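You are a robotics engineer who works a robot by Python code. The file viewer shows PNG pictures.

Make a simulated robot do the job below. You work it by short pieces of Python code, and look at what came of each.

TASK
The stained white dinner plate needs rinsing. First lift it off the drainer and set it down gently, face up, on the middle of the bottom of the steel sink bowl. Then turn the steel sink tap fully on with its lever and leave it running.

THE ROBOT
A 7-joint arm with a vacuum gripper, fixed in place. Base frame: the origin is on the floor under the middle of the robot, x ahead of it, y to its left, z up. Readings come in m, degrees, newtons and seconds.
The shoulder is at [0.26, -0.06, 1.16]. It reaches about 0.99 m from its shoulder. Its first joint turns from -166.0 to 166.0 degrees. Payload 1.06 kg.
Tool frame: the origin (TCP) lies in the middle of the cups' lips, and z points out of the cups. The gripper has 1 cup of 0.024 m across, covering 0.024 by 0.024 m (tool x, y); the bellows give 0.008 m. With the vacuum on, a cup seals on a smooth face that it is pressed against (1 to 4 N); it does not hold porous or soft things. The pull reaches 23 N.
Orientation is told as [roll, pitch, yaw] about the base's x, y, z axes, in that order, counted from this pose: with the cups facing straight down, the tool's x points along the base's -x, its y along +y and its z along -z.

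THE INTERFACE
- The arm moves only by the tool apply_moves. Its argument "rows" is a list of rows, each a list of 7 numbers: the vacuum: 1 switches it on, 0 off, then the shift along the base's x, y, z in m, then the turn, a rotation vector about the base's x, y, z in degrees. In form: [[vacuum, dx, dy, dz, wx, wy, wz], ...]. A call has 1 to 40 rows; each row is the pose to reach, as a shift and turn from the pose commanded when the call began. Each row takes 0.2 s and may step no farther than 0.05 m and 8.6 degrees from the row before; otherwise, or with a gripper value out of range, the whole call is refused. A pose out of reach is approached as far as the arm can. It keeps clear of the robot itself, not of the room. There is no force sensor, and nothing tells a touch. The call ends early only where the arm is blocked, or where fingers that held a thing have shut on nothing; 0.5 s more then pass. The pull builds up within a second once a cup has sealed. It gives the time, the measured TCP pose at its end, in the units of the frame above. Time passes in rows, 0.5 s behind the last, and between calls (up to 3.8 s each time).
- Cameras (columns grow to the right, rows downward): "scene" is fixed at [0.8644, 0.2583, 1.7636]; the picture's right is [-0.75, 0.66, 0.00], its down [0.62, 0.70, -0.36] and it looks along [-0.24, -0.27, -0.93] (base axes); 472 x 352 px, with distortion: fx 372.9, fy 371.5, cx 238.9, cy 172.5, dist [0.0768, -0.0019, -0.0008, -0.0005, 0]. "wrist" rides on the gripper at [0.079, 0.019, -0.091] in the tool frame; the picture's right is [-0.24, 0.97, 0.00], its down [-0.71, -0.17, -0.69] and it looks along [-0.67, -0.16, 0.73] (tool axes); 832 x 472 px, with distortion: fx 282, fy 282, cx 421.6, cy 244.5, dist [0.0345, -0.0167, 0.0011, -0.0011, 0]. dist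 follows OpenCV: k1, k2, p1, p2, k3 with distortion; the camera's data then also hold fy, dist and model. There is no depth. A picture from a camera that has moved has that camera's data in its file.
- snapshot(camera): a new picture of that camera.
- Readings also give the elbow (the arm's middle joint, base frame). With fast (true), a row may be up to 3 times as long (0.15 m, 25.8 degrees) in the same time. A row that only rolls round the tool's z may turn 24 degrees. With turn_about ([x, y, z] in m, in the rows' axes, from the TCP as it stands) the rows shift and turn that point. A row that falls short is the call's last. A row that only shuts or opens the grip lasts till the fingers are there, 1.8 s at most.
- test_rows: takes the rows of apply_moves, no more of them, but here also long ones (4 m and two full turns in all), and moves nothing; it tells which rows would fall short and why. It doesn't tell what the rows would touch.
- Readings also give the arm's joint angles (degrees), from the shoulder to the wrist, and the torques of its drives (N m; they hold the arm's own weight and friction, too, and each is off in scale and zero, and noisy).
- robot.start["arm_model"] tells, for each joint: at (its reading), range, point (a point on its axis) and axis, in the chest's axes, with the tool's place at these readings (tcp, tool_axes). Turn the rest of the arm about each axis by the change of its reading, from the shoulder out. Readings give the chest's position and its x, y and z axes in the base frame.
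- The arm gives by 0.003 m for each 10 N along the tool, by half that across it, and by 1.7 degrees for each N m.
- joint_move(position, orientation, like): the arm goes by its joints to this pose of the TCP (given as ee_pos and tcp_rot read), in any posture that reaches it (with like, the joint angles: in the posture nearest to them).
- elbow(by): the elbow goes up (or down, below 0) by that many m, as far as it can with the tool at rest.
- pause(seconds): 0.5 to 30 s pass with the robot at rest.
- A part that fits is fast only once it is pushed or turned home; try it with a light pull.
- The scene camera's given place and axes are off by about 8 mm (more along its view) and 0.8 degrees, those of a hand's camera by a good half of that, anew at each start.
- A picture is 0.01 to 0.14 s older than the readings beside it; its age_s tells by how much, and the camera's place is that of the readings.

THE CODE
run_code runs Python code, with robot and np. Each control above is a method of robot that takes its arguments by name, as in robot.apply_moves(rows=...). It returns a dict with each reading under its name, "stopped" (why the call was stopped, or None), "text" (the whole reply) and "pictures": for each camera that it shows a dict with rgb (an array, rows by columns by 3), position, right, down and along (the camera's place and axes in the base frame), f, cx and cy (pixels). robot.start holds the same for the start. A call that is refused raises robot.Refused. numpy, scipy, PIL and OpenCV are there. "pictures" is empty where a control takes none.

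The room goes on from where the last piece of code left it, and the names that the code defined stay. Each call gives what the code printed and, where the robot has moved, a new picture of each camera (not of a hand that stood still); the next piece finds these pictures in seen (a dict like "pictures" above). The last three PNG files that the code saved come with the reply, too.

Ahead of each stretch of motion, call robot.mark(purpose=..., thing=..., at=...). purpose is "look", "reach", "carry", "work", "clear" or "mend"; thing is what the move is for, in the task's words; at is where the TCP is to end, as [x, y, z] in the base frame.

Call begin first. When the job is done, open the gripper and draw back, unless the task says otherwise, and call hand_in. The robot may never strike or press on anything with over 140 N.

Request:
begin()

```text
The code runs in /workdir/runs/start0.
t: 0.0
ee_pos: [0.6324, -0.3215, 1.1033]
tcp_rot: [0.1, 0.1, 0.0]
joint angles: [27.6, 18.2, 1.2, 118.3, -0.5, 43.5, -26.0]
joint torques: [-1.07, -17.99, -1.21, -6.61, -0.38, -0.15, 0.24]
elbow: [0.4079, -0.1361, 1.5394]
chest position: [0.2625, -0.0007, 1.1604]
chest axes: [[1.0, -0.0002, -0.001], [0.0002, 1.0, 0.0006], [0.001, -0.0006, 1.0]]
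at 0 s; pictures: scene, wrist
```

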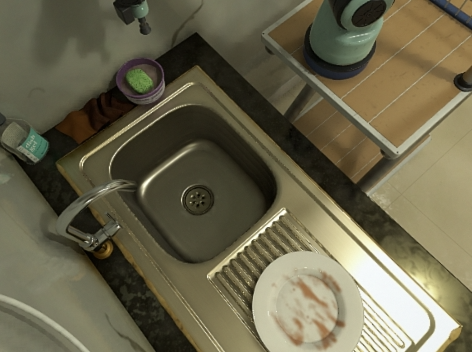

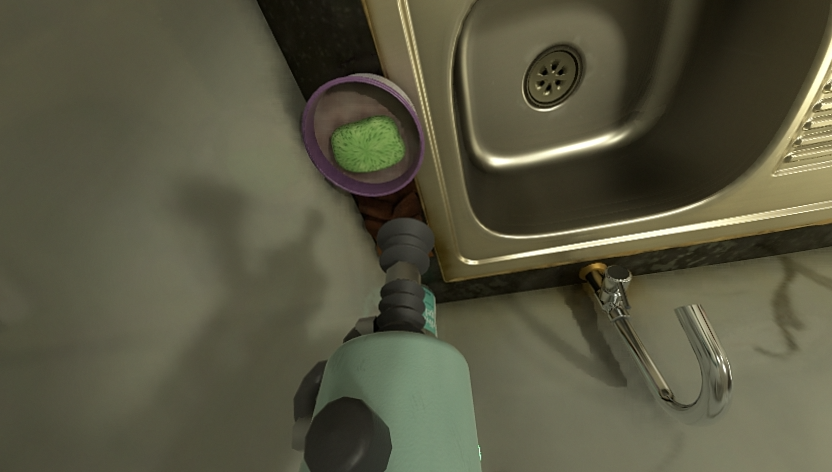

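```python
import cv2, json
from PIL import Image
s=robot.start
print(s.keys())
for k,v in s.items():
    if k not in('pictures',): print(k,v)
for c,p in s['pictures'].items():
    print(c,{k:(v if k!='rgb' else v.shape) for k,v in p.items()})
def save(p,name,crop=None,sc=3):
    a=p['rgb'] if isinstance(p,dict) else p
    if crop: a=a[crop[1]:crop[3],crop[0]:crop[2]]
    a=cv2.resize(np.ascontiguousarray(a),None,fx=sc,fy=sc,interpolation=cv2.INTER_CUBIC)
    Image.fromarray(a).save(name)
S0=s['pictures']['scene'];W0=s['pictures']['wrist']
save(S0,'s.png');save(W0,'w.png',sc=2)
save(S0,'t.png',(30,160,160,280),8)
```

```text
dict_keys(['stopped', 'text', 't', 'ee_pos', 'tcp_rot', 'joint angles', 'joint torques', 'elbow', 'chest position', 'chest axes', 'pictures', 'arm_model'])
stopped None
text t: 0.0
ee_pos: [0.6324, -0.3215, 1.1033]
tcp_rot: [0.1, 0.1, 0.0]
joint angles: [27.6, 18.2, 1.2, 118.3, -0.5, 43.5, -26.0]
joint torques: [-1.07, -17.99, -1.21, -6.61, -0.38, -0.15, 0.24]
elbow: [0.4079, -0.1361, 1.5394]
chest position: [0.2625, -0.0007, 1.1604]
chest axes: [[1.0, -0.0002, -0.001], [0.0002, 1.0, 0.0006], [0.001, -0.0006, 1.0]]
t 0.0
ee_pos [0.6324, -0.3215, 1.1033]
tcp_rot [0.1, 0.1, 0.0]
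joint angles [27.6, 18.2, 1.2, 118.3, -0.5, 43.5, -26.0]
joint torques [-1.07, -17.99, -1.21, -6.61, -0.38, -0.15, 0.24]
elbow [0.4079, -0.1361, 1.5394]
chest position [0.2625, -0.0007, 1.1604]
chest axes [[1.0, -0.0002, -0.001], [0.0002, 1.0, 0.0006], [0.001, -0.0006, 1.0]]
arm_model {'at': [27.57, 18.19, 1.21, 118.3, -0.55, 43.52, -26.01], 'range': [[-164.0, 164.0], [-84.0, 118.0], [-147.0, 147.0], [2.0, 147.0], [-164.0, 164.0], [-115.0, 115.0], [-172.0, 172.0]], 'point': [[-0.001, -0.0594, -0.1494], [-0.0012, -0.0593, 0.0006], [0.033, -0.0771, 0.1185], [0.1465, -0.1354, 0.3812], [0.2447, -0.1838, 0.3235], [0.3693, -0.3204, 0.143], [0.3694, -0.3205, 0.073]], 'axis': [[0.001, -0.0006, -1.0], [0.4628, 0.8865, -0.0001], [0.2758, -0.1439, 0.9504], [0.4449, 0.8956, 0.0065], [0.6196, -0.3025, -0.7243], [0.4386, 0.8987, -0.0001], [0.001, -0.0006, -1.0]], 'slides': [False, False, False, False, False, False, False], 'tcp': [0.3695, -0.3205, -0.055], 'tool_axes': [[-1.0, 0.0002, -0.001], [0.0002, 1.0, -0.0006], [0.001, -0.0006, -1.0]]}
scene {'position': array([0.8644, 0.2583, 1.7636]), 'right': array([-0.7504,  0.661 ,  0.    ]), 'down': array([ 0.6162,  0.6994, -0.3621]), 'along': array([-0.2394, -0.2717, -0.9321]), 'f': 372.9, 'cx': 238.9, 'cy': 172.5, 'fy': 371.5, 'dist': array([ 0.0768, -0.0019, -0.0008, -0.0005,  0.    ]), 'model': 'radial', 'age_s': 0.093, 'rgb': (352, 472, 3)}
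wrist {'position': array([ 0.553 , -0.3028,  1.1937]), 'right': array([ 0.2354,  0.9719, -0.    ]), 'down': array([ 0.709 , -0.1717,  0.684 ]), 'along': array([ 0.6648, -0.161 , -0.7295]), 'f': 282.0, 'cx': 421.6, 'cy': 244.5, 'fy': 282.0, 'dist': array([ 0.0345, -0.0167,  0.0011, -0.0011,  0.    ]), 'model': 'radial', 'age_s': 0.078, 'rgb': (472, 832, 3)}
at 0 s; pictures: s.png, w.png, t.png
```

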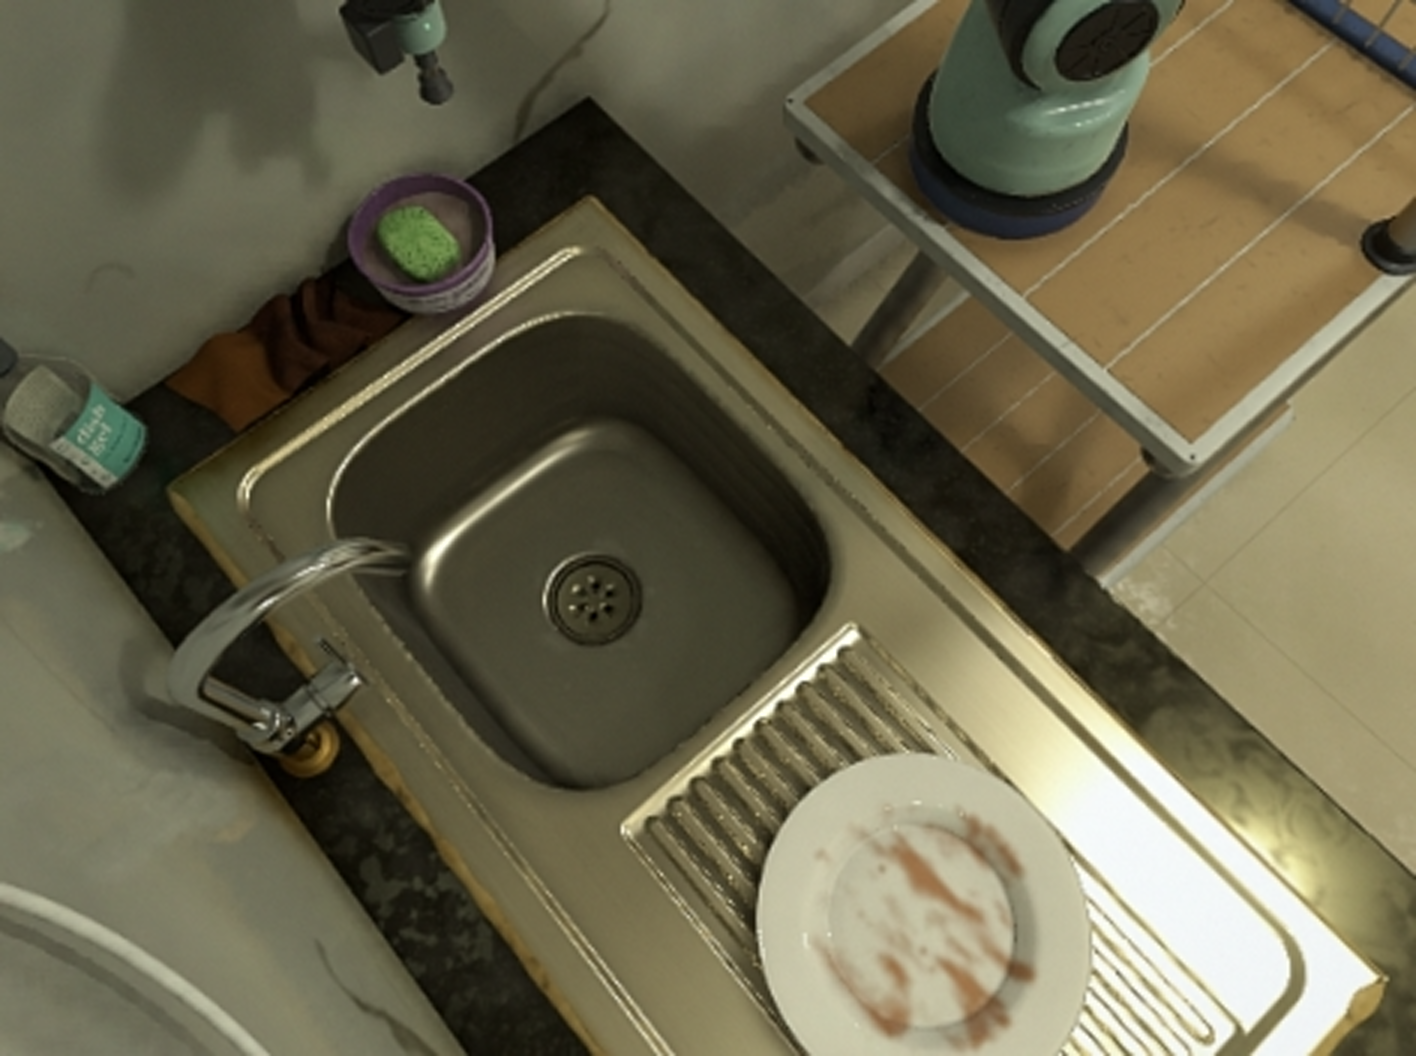

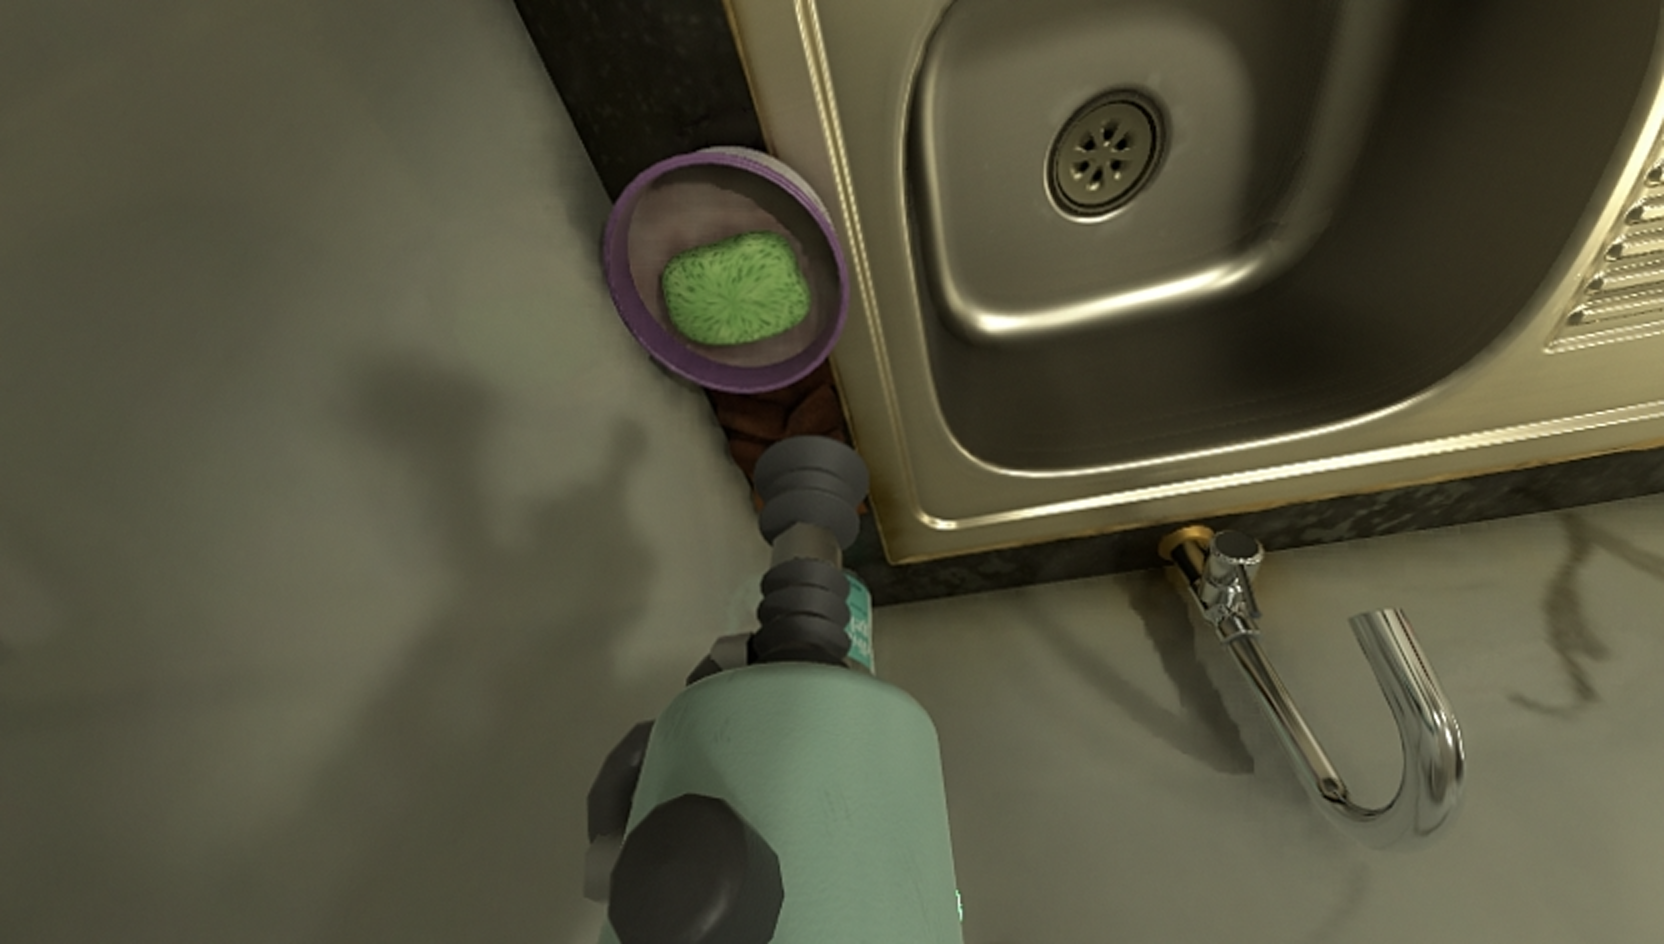

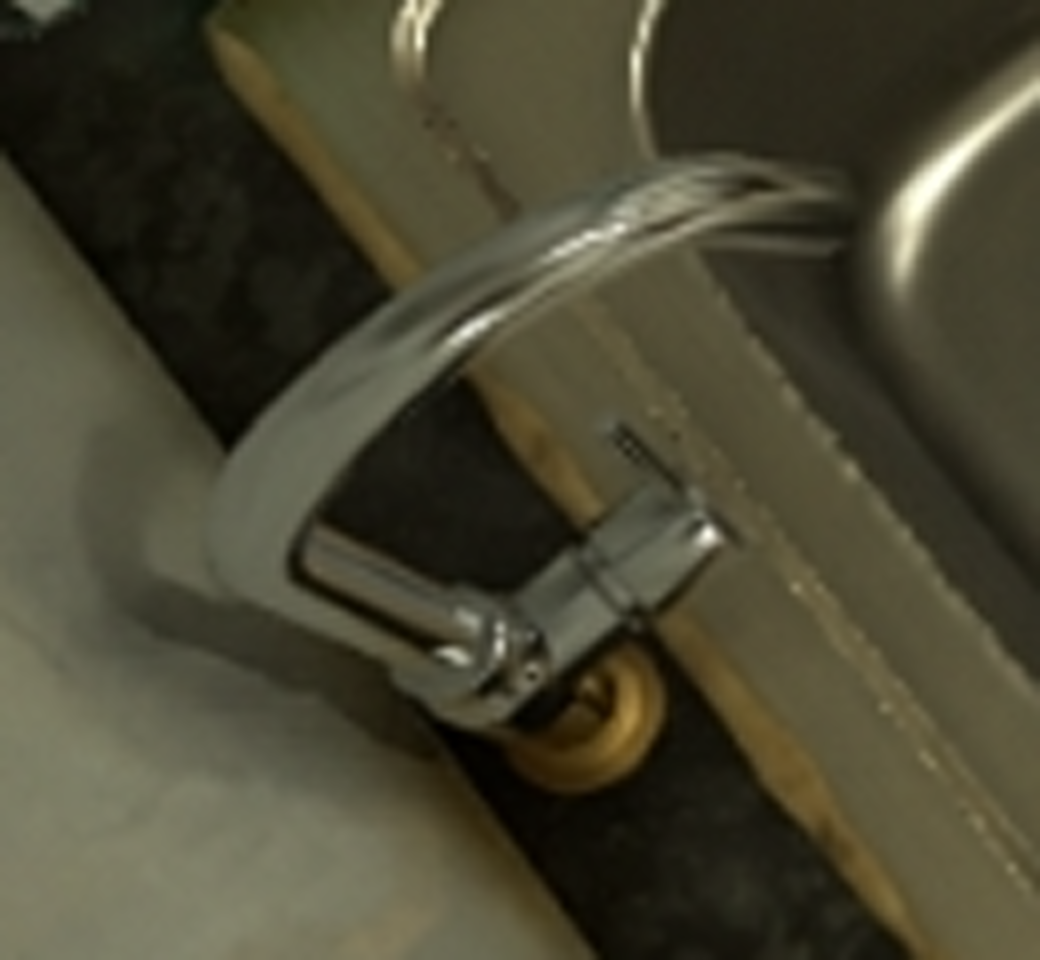

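```python
def ray(p,u,v):
    K=np.array([[p['f'],0,p['cx']],[0,p.get('fy',p['f']),p['cy']],[0,0,1.]])
    x,y=cv2.undistortPoints(np.array([[[u,v]]],float),K,np.array(p['dist']))[0,0]
    d=np.array(p['right'])*x+np.array(p['down'])*y+np.array(p['along'])
    return np.array(p['position'],float),d/np.linalg.norm(d)
def proj(p,X):
    X=np.atleast_2d(X)-np.array(p['position'])
    R=np.array([p['right'],p['down'],p['along']])
    K=np.array([[p['f'],0,p['cx']],[0,p.get('fy',p['f']),p['cy']],[0,0,1.]])
    return cv2.projectPoints((X@R.T).reshape(-1,1,3),np.zeros(3),np.zeros(3),K,np.array(p['dist']))[0].reshape(-1,2)
def onz(p,u,v,z):
    o,d=ray(p,u,v);return o+d*(z-o[2])/d[2]
def tri(*obs):
    A=np.zeros((3,3));b=np.zeros(3);rs=[]
    for p,u,v in obs:
        o,d=ray(p,u,v);M=np.eye(3)-np.outer(d,d);A+=M;b+=M@o;rs.append((o,M))
    X=np.linalg.solve(A,b)
    return X.round(4),[round(float(np.linalg.norm(M@(X-o))),4) for o,M in rs]
def c(x,sc,o=0): return (x+.5)/sc-.5+o
print('drain',tri((S0,c(594,3),c(599,3)),(W0,c(1105,2),c(152,2))))
print('corner',tri((S0,c(168,3),c(488,3)),(W0,c(890,2),c(565,2))))
print('tapbase',tri((S0,c(308,3),c(747,3)),(W0,c(1187,2),c(545,2))))
print('sponge',tri((S0,c(418,3),c(242,3)),(W0,c(736,2),c(289,2))))
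print('drainer corner',tri((S0,c(622,3),c(829,3)),(W0,c(1546,2),c(351,2))))
print('spout',tri((S0,c(410,3),c(560,3)),(W0,c(1376,2),c(614,2))))
print('valve end',tri((S0,c(352,3),c(671,3)),(W0,c(1238,2),c(547,2))))
print('cup',proj(S0,s['ee_pos']),c(436,3),c(95,3), proj(W0,s['ee_pos']))
save(W0,'t.png',(560,245,750,435),6)
```

```text
drain (array([ 0.7325, -0.1   ,  0.6049]), [0.0044, 0.0044])
corner (array([ 0.9724, -0.3547,  0.8453]), [0.0058, 0.0058])
tapbase (array([ 1.0111, -0.0839,  0.8427]), [0.0051, 0.0051])
sponge (array([ 0.6668, -0.3893,  0.8866]), [0.0041, 0.0041])
drainer corner (array([0.8637, 0.1348, 0.8325]), [0.0045, 0.0045])
spout (array([ 0.8603, -0.0851,  1.0163]), [0.0076, 0.0076])
valve end (array([ 0.9424, -0.0859,  0.9051]), [0.0027, 0.0027])
cup [[143.18644954  31.45031682]] 145.0 31.333333333333332 [[422.79561098 239.10734728]]
at 0 s; pictures: t.png
```

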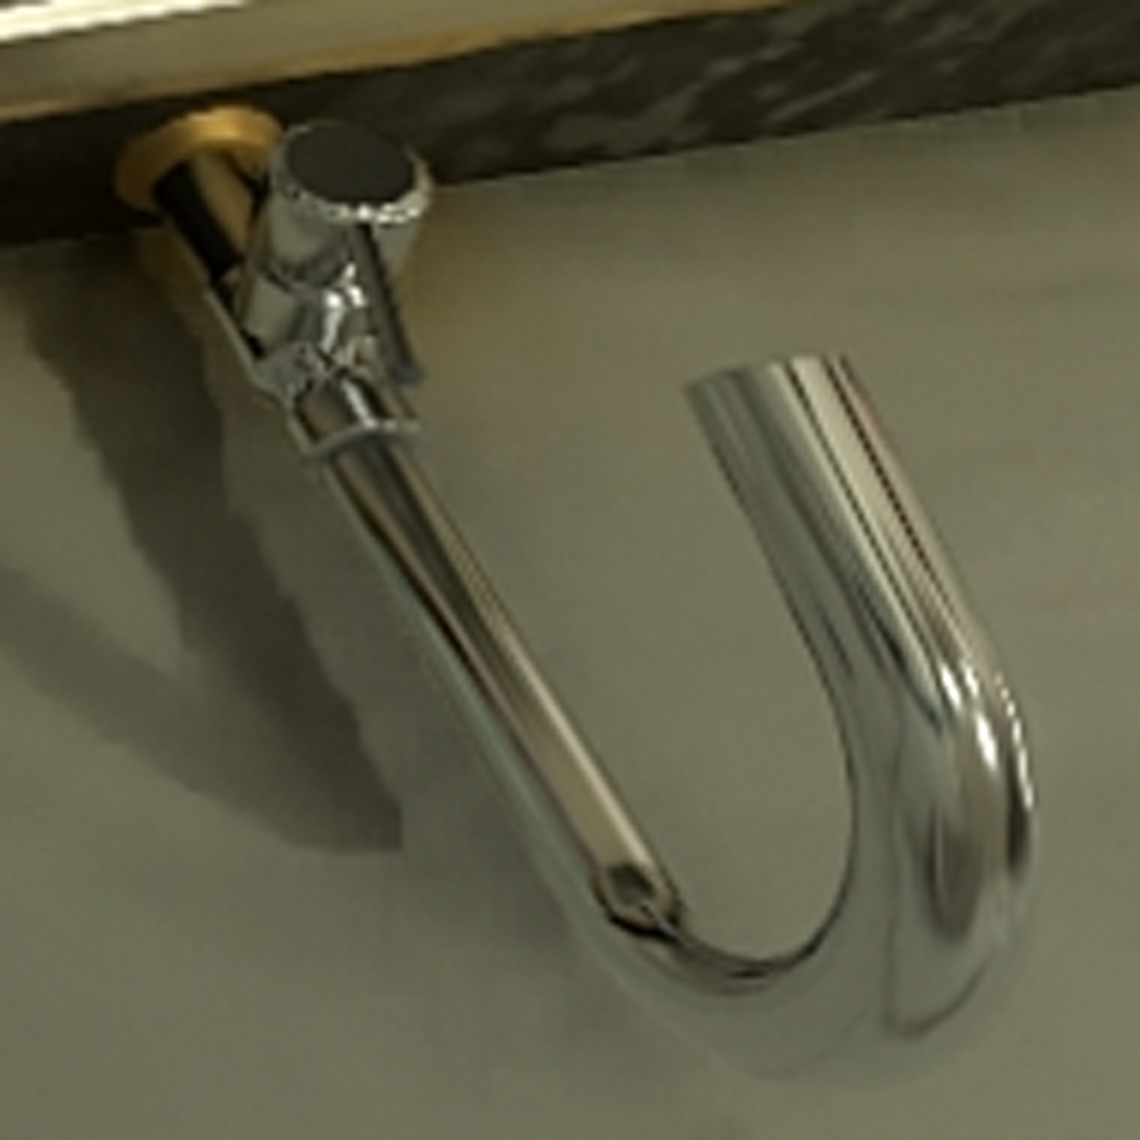

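```python
from scipy.optimize import least_squares
from scipy.spatial.transform import Rotation as Rot
from scipy.ndimage import map_coordinates
def fitcirc(P):
    r=least_squares(lambda q:np.hypot(P[:,0]-q[0],P[:,1]-q[1])-q[2],[P[:,0].mean(),P[:,1].mean(),.1],loss='soft_l1',f_scale=.001)
    return r.x.round(4),np.abs(r.fun).mean()
pts=[(756,920),(780,835),(840,770),(910,753),(990,775),(1055,830),(1091,920),(1086,995),(1050,1052),(795,1050),(765,990)]
for z in(.85,.86,.87):
    P=np.array([onz(S0,c(u,3),c(v,3),z) for u,v in pts]);print(z,fitcirc(P))
for u,v in [(330,510),(400,412),(560,313),(660,335),(760,445),(832,560),(800,635),(700,725),(590,790),(500,760),(420,665),(360,590)]:
    print(u,v,onz(S0,c(u,3),c(v,3),.84).round(3))
print([onz(S0,c(u,3),c(v,3),.84).round(3) for u,v in[(168,488),(592,195),(1386,978),(588,97),(470,1055),(45,470)]])
save(S0,'t.png',(235,235,385,352),8)
```

```text
0.85 (array([0.7322, 0.3429, 0.1271]), np.float64(0.0017613140826883598))
0.86 (array([0.7337, 0.342 , 0.1257]), np.float64(0.0017420803265909355))
0.87 (array([0.7351, 0.341 , 0.1243]), np.float64(0.001722846553491899))
330 510 [ 0.878 -0.242  0.84 ]
400 412 [ 0.776 -0.281  0.84 ]
560 313 [ 0.601 -0.267  0.84 ]
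660 335 [ 0.545 -0.187  0.84 ]
760 445 [ 0.551 -0.039  0.84 ]
832 560 [0.578 0.084 0.84 ]
800 635 [0.645 0.115 0.84 ]
700 725 [0.759 0.117 0.84 ]
590 790 [0.86  0.098 0.84 ]
500 760 [0.9   0.031 0.84 ]
420 665 [ 0.902 -0.076  0.84 ]
360 590 [ 0.901 -0.164  0.84 ]
[array([ 0.971, -0.352,  0.84 ]), array([ 0.493, -0.352,  0.84 ]), array([0.498, 0.591, 0.84 ]), array([ 0.42 , -0.447,  0.84 ]), array([1.044, 0.187, 0.84 ]), array([ 1.04 , -0.435,  0.84 ])]
at 0 s; pictures: t.png
```

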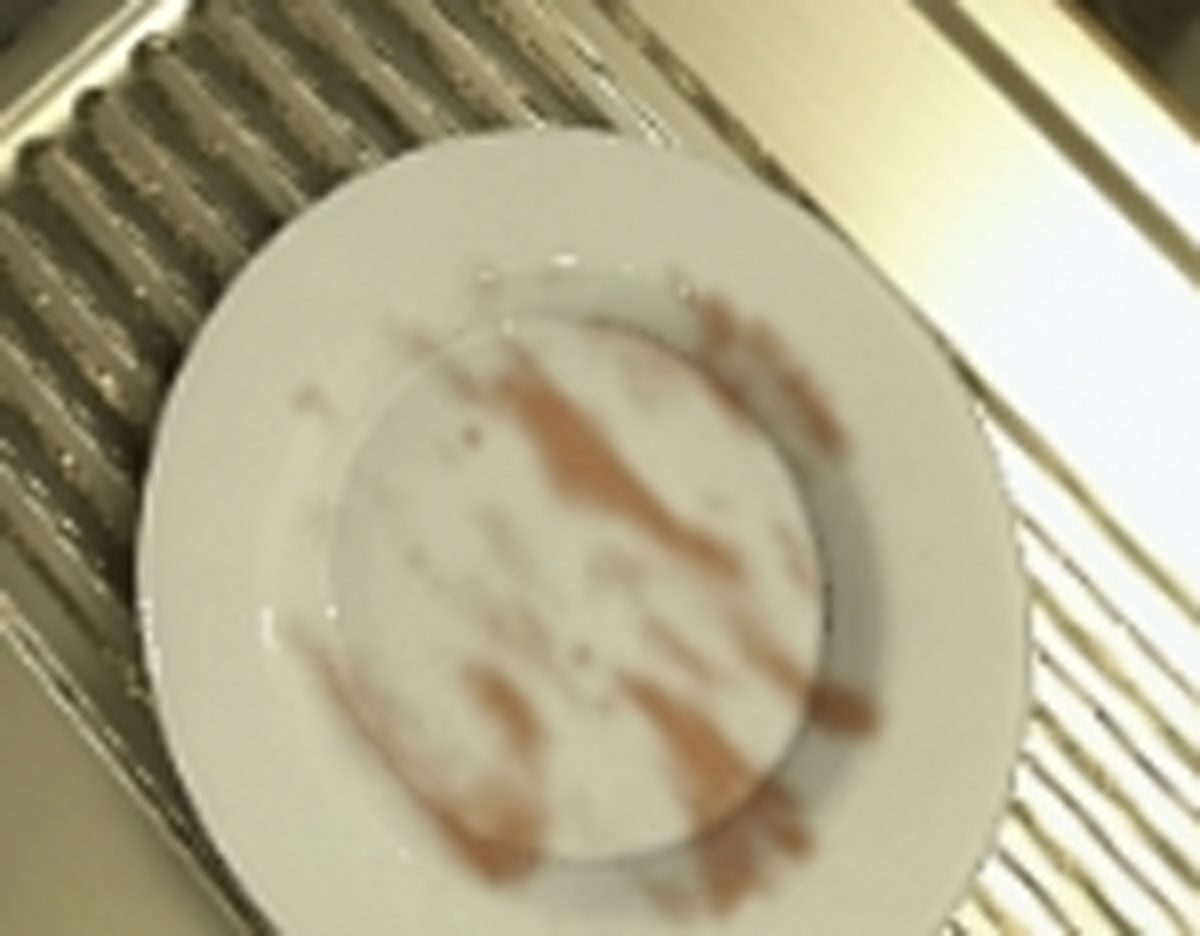

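```python
R0=np.diag([-1.,1,-1])
cur={'p':np.array(s['ee_pos'],float),'R':Rot.from_euler('xyz',s['tcp_rot'],degrees=True)}
log=[]
def mkrows(poses,vac):
    return [[vac,*(np.array(p)-cur['p']).tolist(),*(R*cur['R'].inv()).as_rotvec(degrees=True).tolist()] for p,R in poses]
def run(poses,vac):
    r=robot.apply_moves(rows=mkrows(poses,vac))
    cur['p']=np.array(poses[-1][0],float);cur['R']=poses[-1][1]
    log.append(r);print(r['text']);print('stopped',r['stopped'],'cmd',cur['p'].round(4))
    return r
def line(p,R=None,n=5,ease=True,p0=None,Rs=None):
    p0=cur['p'] if p0 is None else np.array(p0); Rs=cur['R'] if Rs is None else Rs
    R=Rs if R is None else R
    w=(R*Rs.inv()).as_rotvec();out=[]
    for i in range(1,n+1):
        t=i/n
        if ease:t=.5*t+.5*(3*t*t-2*t**3)
        out.append((p0+(np.array(p)-p0)*t,Rot.from_rotvec(w*t)*Rs))
    return out
I=Rot.identity()
robot.mark(purpose='reach',thing='stained white dinner plate',at=[0.733,0.342,0.845])
r=run(line([0.675,-0.04,1.05],I,8),0)
W1=robot.snapshot(camera='wrist')['pictures']['wrist'];S1=robot.snapshot(camera='scene')['pictures']['scene'];r1=r
save(W1,'w.png',sc=2)
```

```text
t: 2.7
ee_pos: [0.6735, -0.0392, 1.05]
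tcp_rot: [0.1, 0.1, 0.0]
joint angles: [-6.4, 19.3, 7.0, 128.5, -4.2, 32.5, 16.5]
joint torques: [-1.15, -17.22, -0.9, -5.37, -0.25, -0.18, 0.22]
elbow: [0.4333, -0.038, 1.5374]
joints allow a turn about the tool's z of: [220.0, -240.0]
chest position: [0.2612, 0.0001, 1.1593]
chest axes: [[1.0, 0.0001, -0.001], [-0.0001, 1.0, 0.0001], [0.001, -0.0001, 1.0]]
stopped None cmd [ 0.675 -0.04   1.05 ]
at 3 s; pictures: scene, wrist, w.png
```

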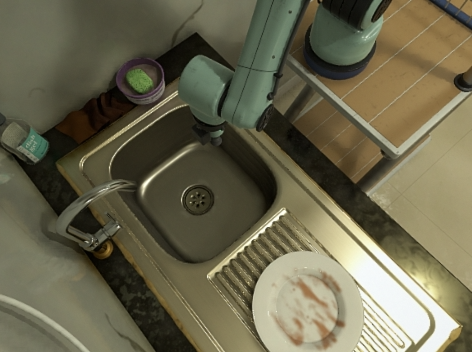

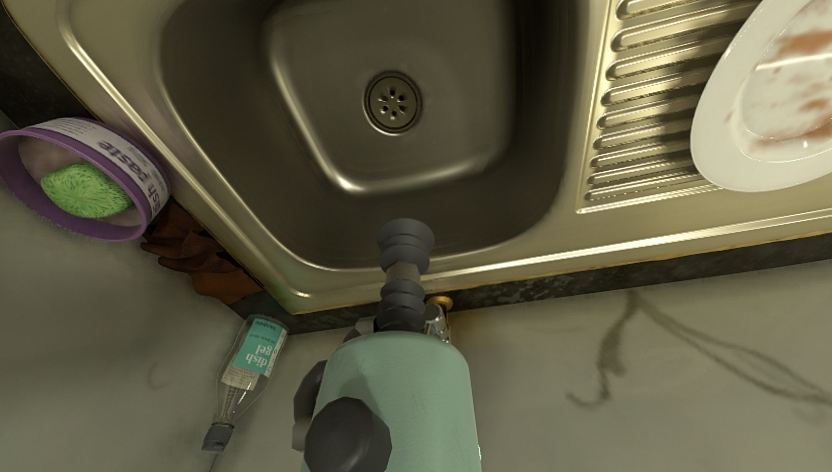

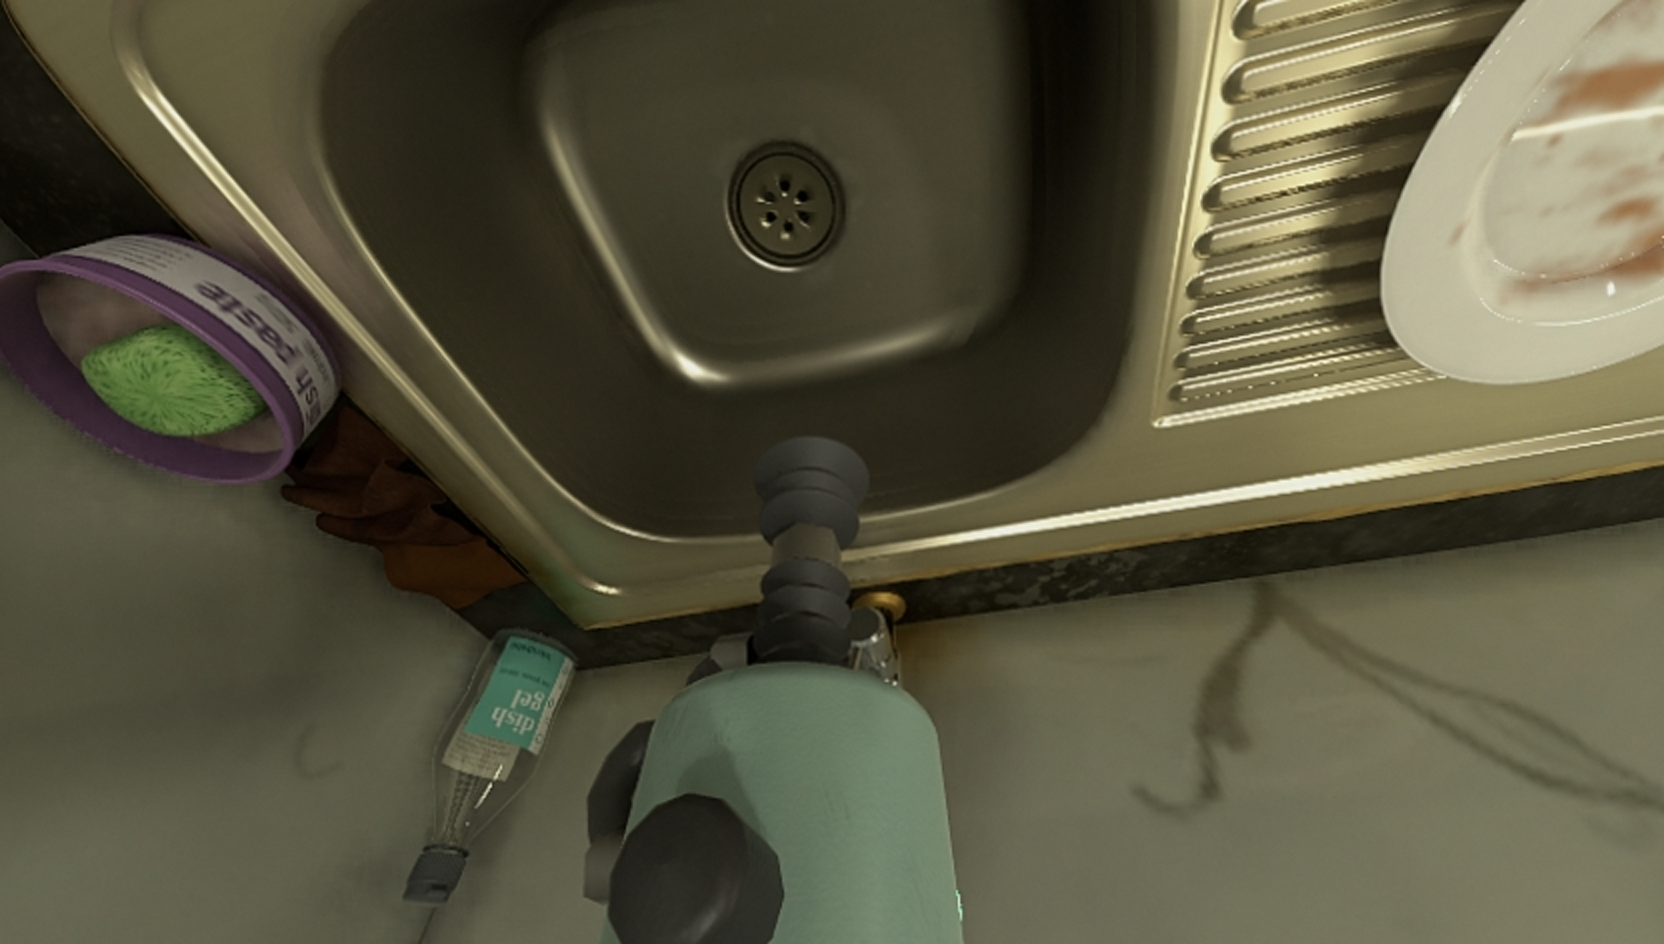

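```python
r=run(line([0.733,0.340,0.93],I,10),0)
W2=robot.snapshot(camera='wrist')['pictures']['wrist'];S2=robot.snapshot(camera='scene')['pictures']['scene'];r2=r
save(W2,'w.png',sc=2);save(S2,'s.png')
```

```text
t: 5.2
ee_pos: [0.733, 0.3401, 0.9302]
tcp_rot: [0.1, 0.1, -0.1]
joint angles: [-40.9, 51.1, 8.5, 90.4, -10.3, 39.4, 54.3]
joint torques: [-1.3, -29.21, -0.47, -6.05, -0.28, -0.2, 0.2]
elbow: [0.5186, 0.1715, 1.3882]
joints allow a turn about the tool's z of: [160.0, -270.0]
chest position: [0.2618, 0.001, 1.1592]
chest axes: [[1.0, 0.0, -0.0012], [0.0, 1.0, -0.0006], [0.0012, 0.0006, 1.0]]
stopped None cmd [0.733 0.34  0.93 ]
at 5 s; pictures: scene, wrist, w.png, s.png
```

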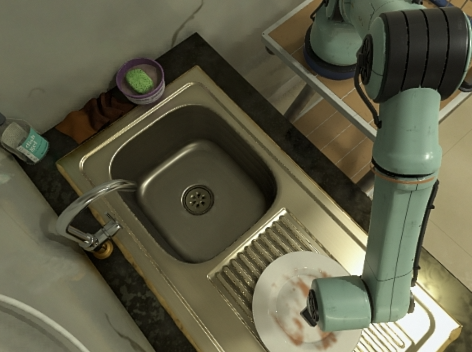

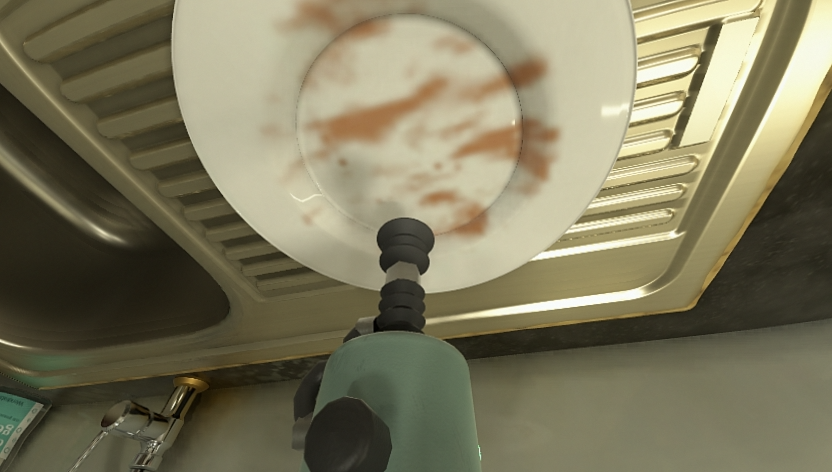

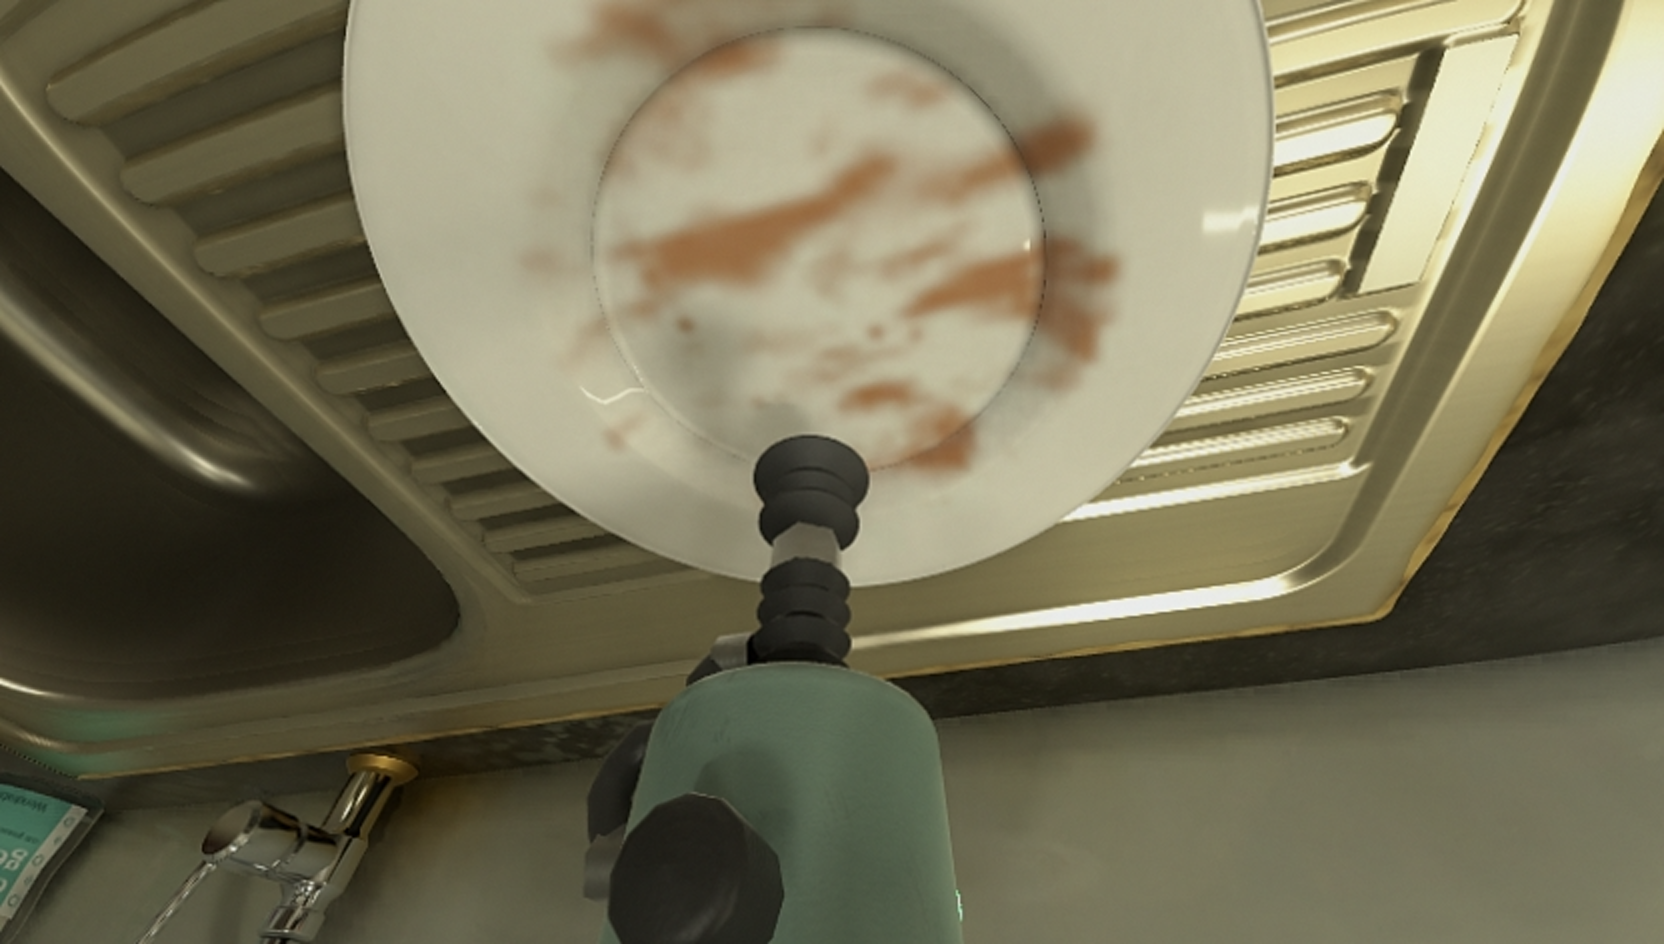

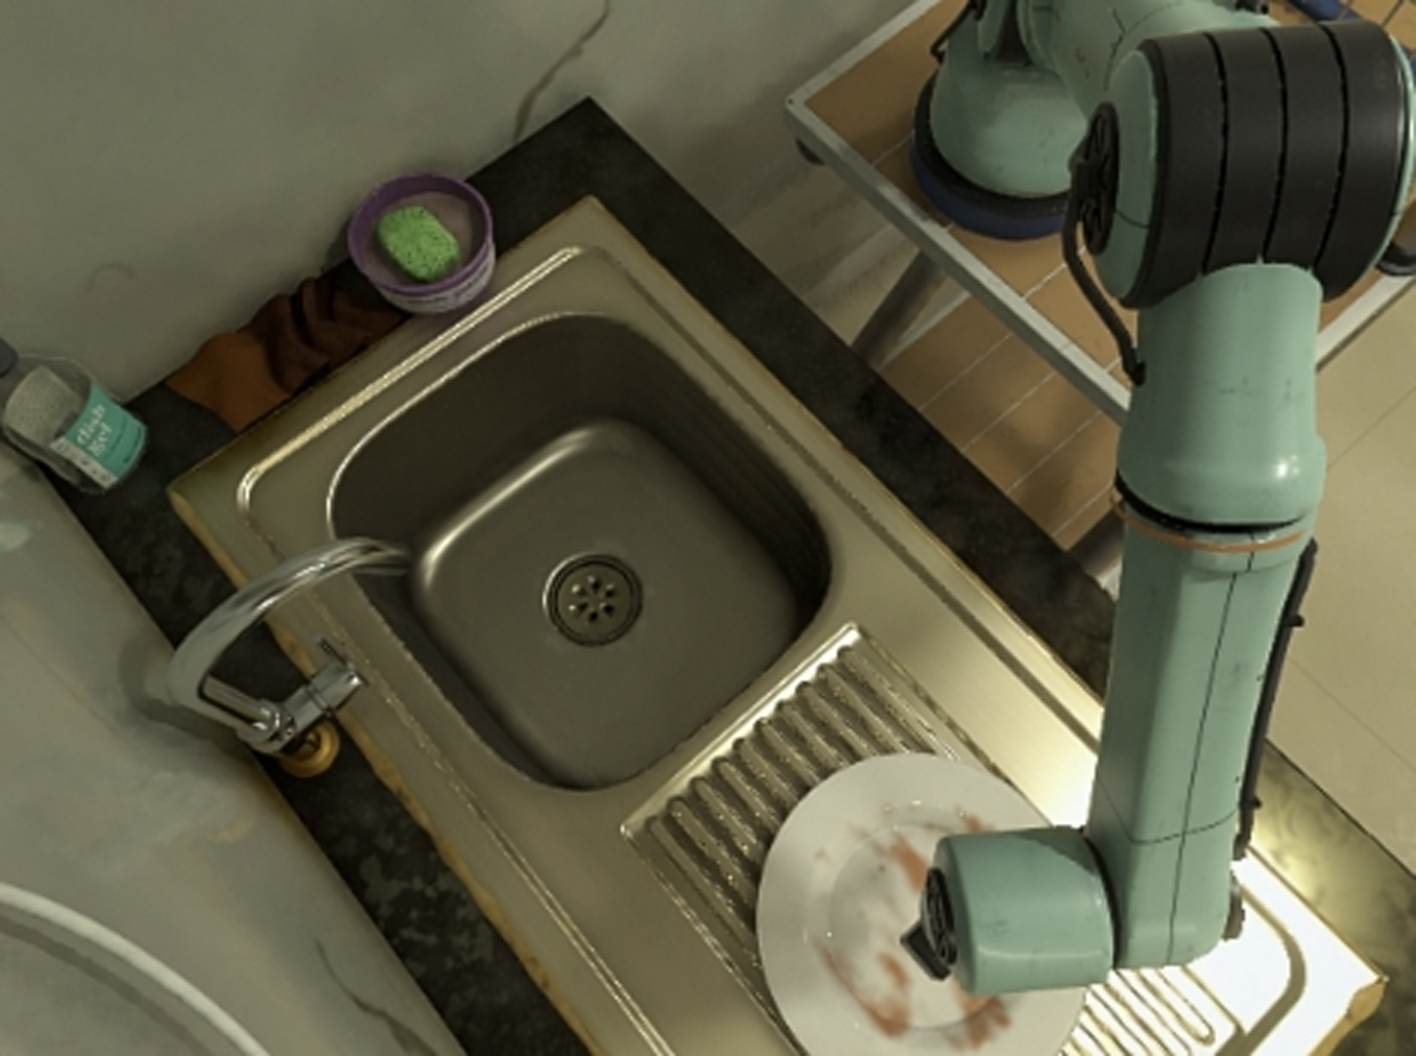

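```python
V={'S0':S0,'S1':S1,'S2':S2,'W0':W0,'W1':W1,'W2':W2}
def w2(u,v):return (c(u,2),c(v,2))
def s3(u,v):return (c(u,3),c(v,3))
def s8(u,v):return (c(u,8,235),c(v,8,235))
obs={
'drain':{'S0':s3(594,600),'W0':w2(1103,156),'W1':w2(785,207)},
'corner':{'S0':s3(168,488),'W0':w2(890,565),'W1':w2(584,629)},
'dcorner':{'S0':s3(622,829),'W0':w2(1546,351),'W1':w2(1156,427),'W2':w2(524,603)},
'dot1':{'S0':s8(472,435),'W1':w2(1556,141),'W2':w2(686,324)},
'dot2':{'S0':s8(584,655),'W2':w2(876,332)},
'dot3':{'S0':s8(307,398),'W1':w2(1456,239),'W2':w2(616,438)},
'blob':{'S0':s8(505,705),'W1':w2(1630,209),'W2':w2(880,394)},
'cupS':{'S0':s3(436,95),'S1':(217,142)},
}
def montage(items,name,h=14,sc=10,cols=5):
    tiles=[]
    for lab,p,(u,v) in items:
        M=np.array([[1/sc,0,u-h],[0,1/sc,v-h]])
        t=cv2.warpAffine(p['rgb'],M,(2*h*sc,2*h*sc),flags=cv2.INTER_CUBIC|cv2.WARP_INVERSE_MAP)
        t=t.astype(float);lo,hi=np.percentile(t,[.2,99.8]);t=np.ascontiguousarray(np.clip((t-lo)/(hi-lo)*255,0,255).astype(np.uint8))
        cv2.drawMarker(t,(h*sc,h*sc),(255,0,0),cv2.MARKER_CROSS,14,1)
        cv2.putText(t,lab,(3,14),0,.5,(0,255,255),1);tiles.append(t)
    while len(tiles)%cols:tiles.append(np.zeros_like(tiles[0]))
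    Image.fromarray(np.vstack([np.hstack(tiles[i:i+cols]) for i in range(0,len(tiles),cols)])).save(name)
montage([(k+' '+n,V[n],uv) for k,o in obs.items() for n,uv in o.items()],'m.png')
save(W2,'t.png',(360,200,450,290),12)
save(W2,'w.png',(50,360,230,472),8)
```

```text
at 5 s; pictures: m.png, t.png, w.png
```

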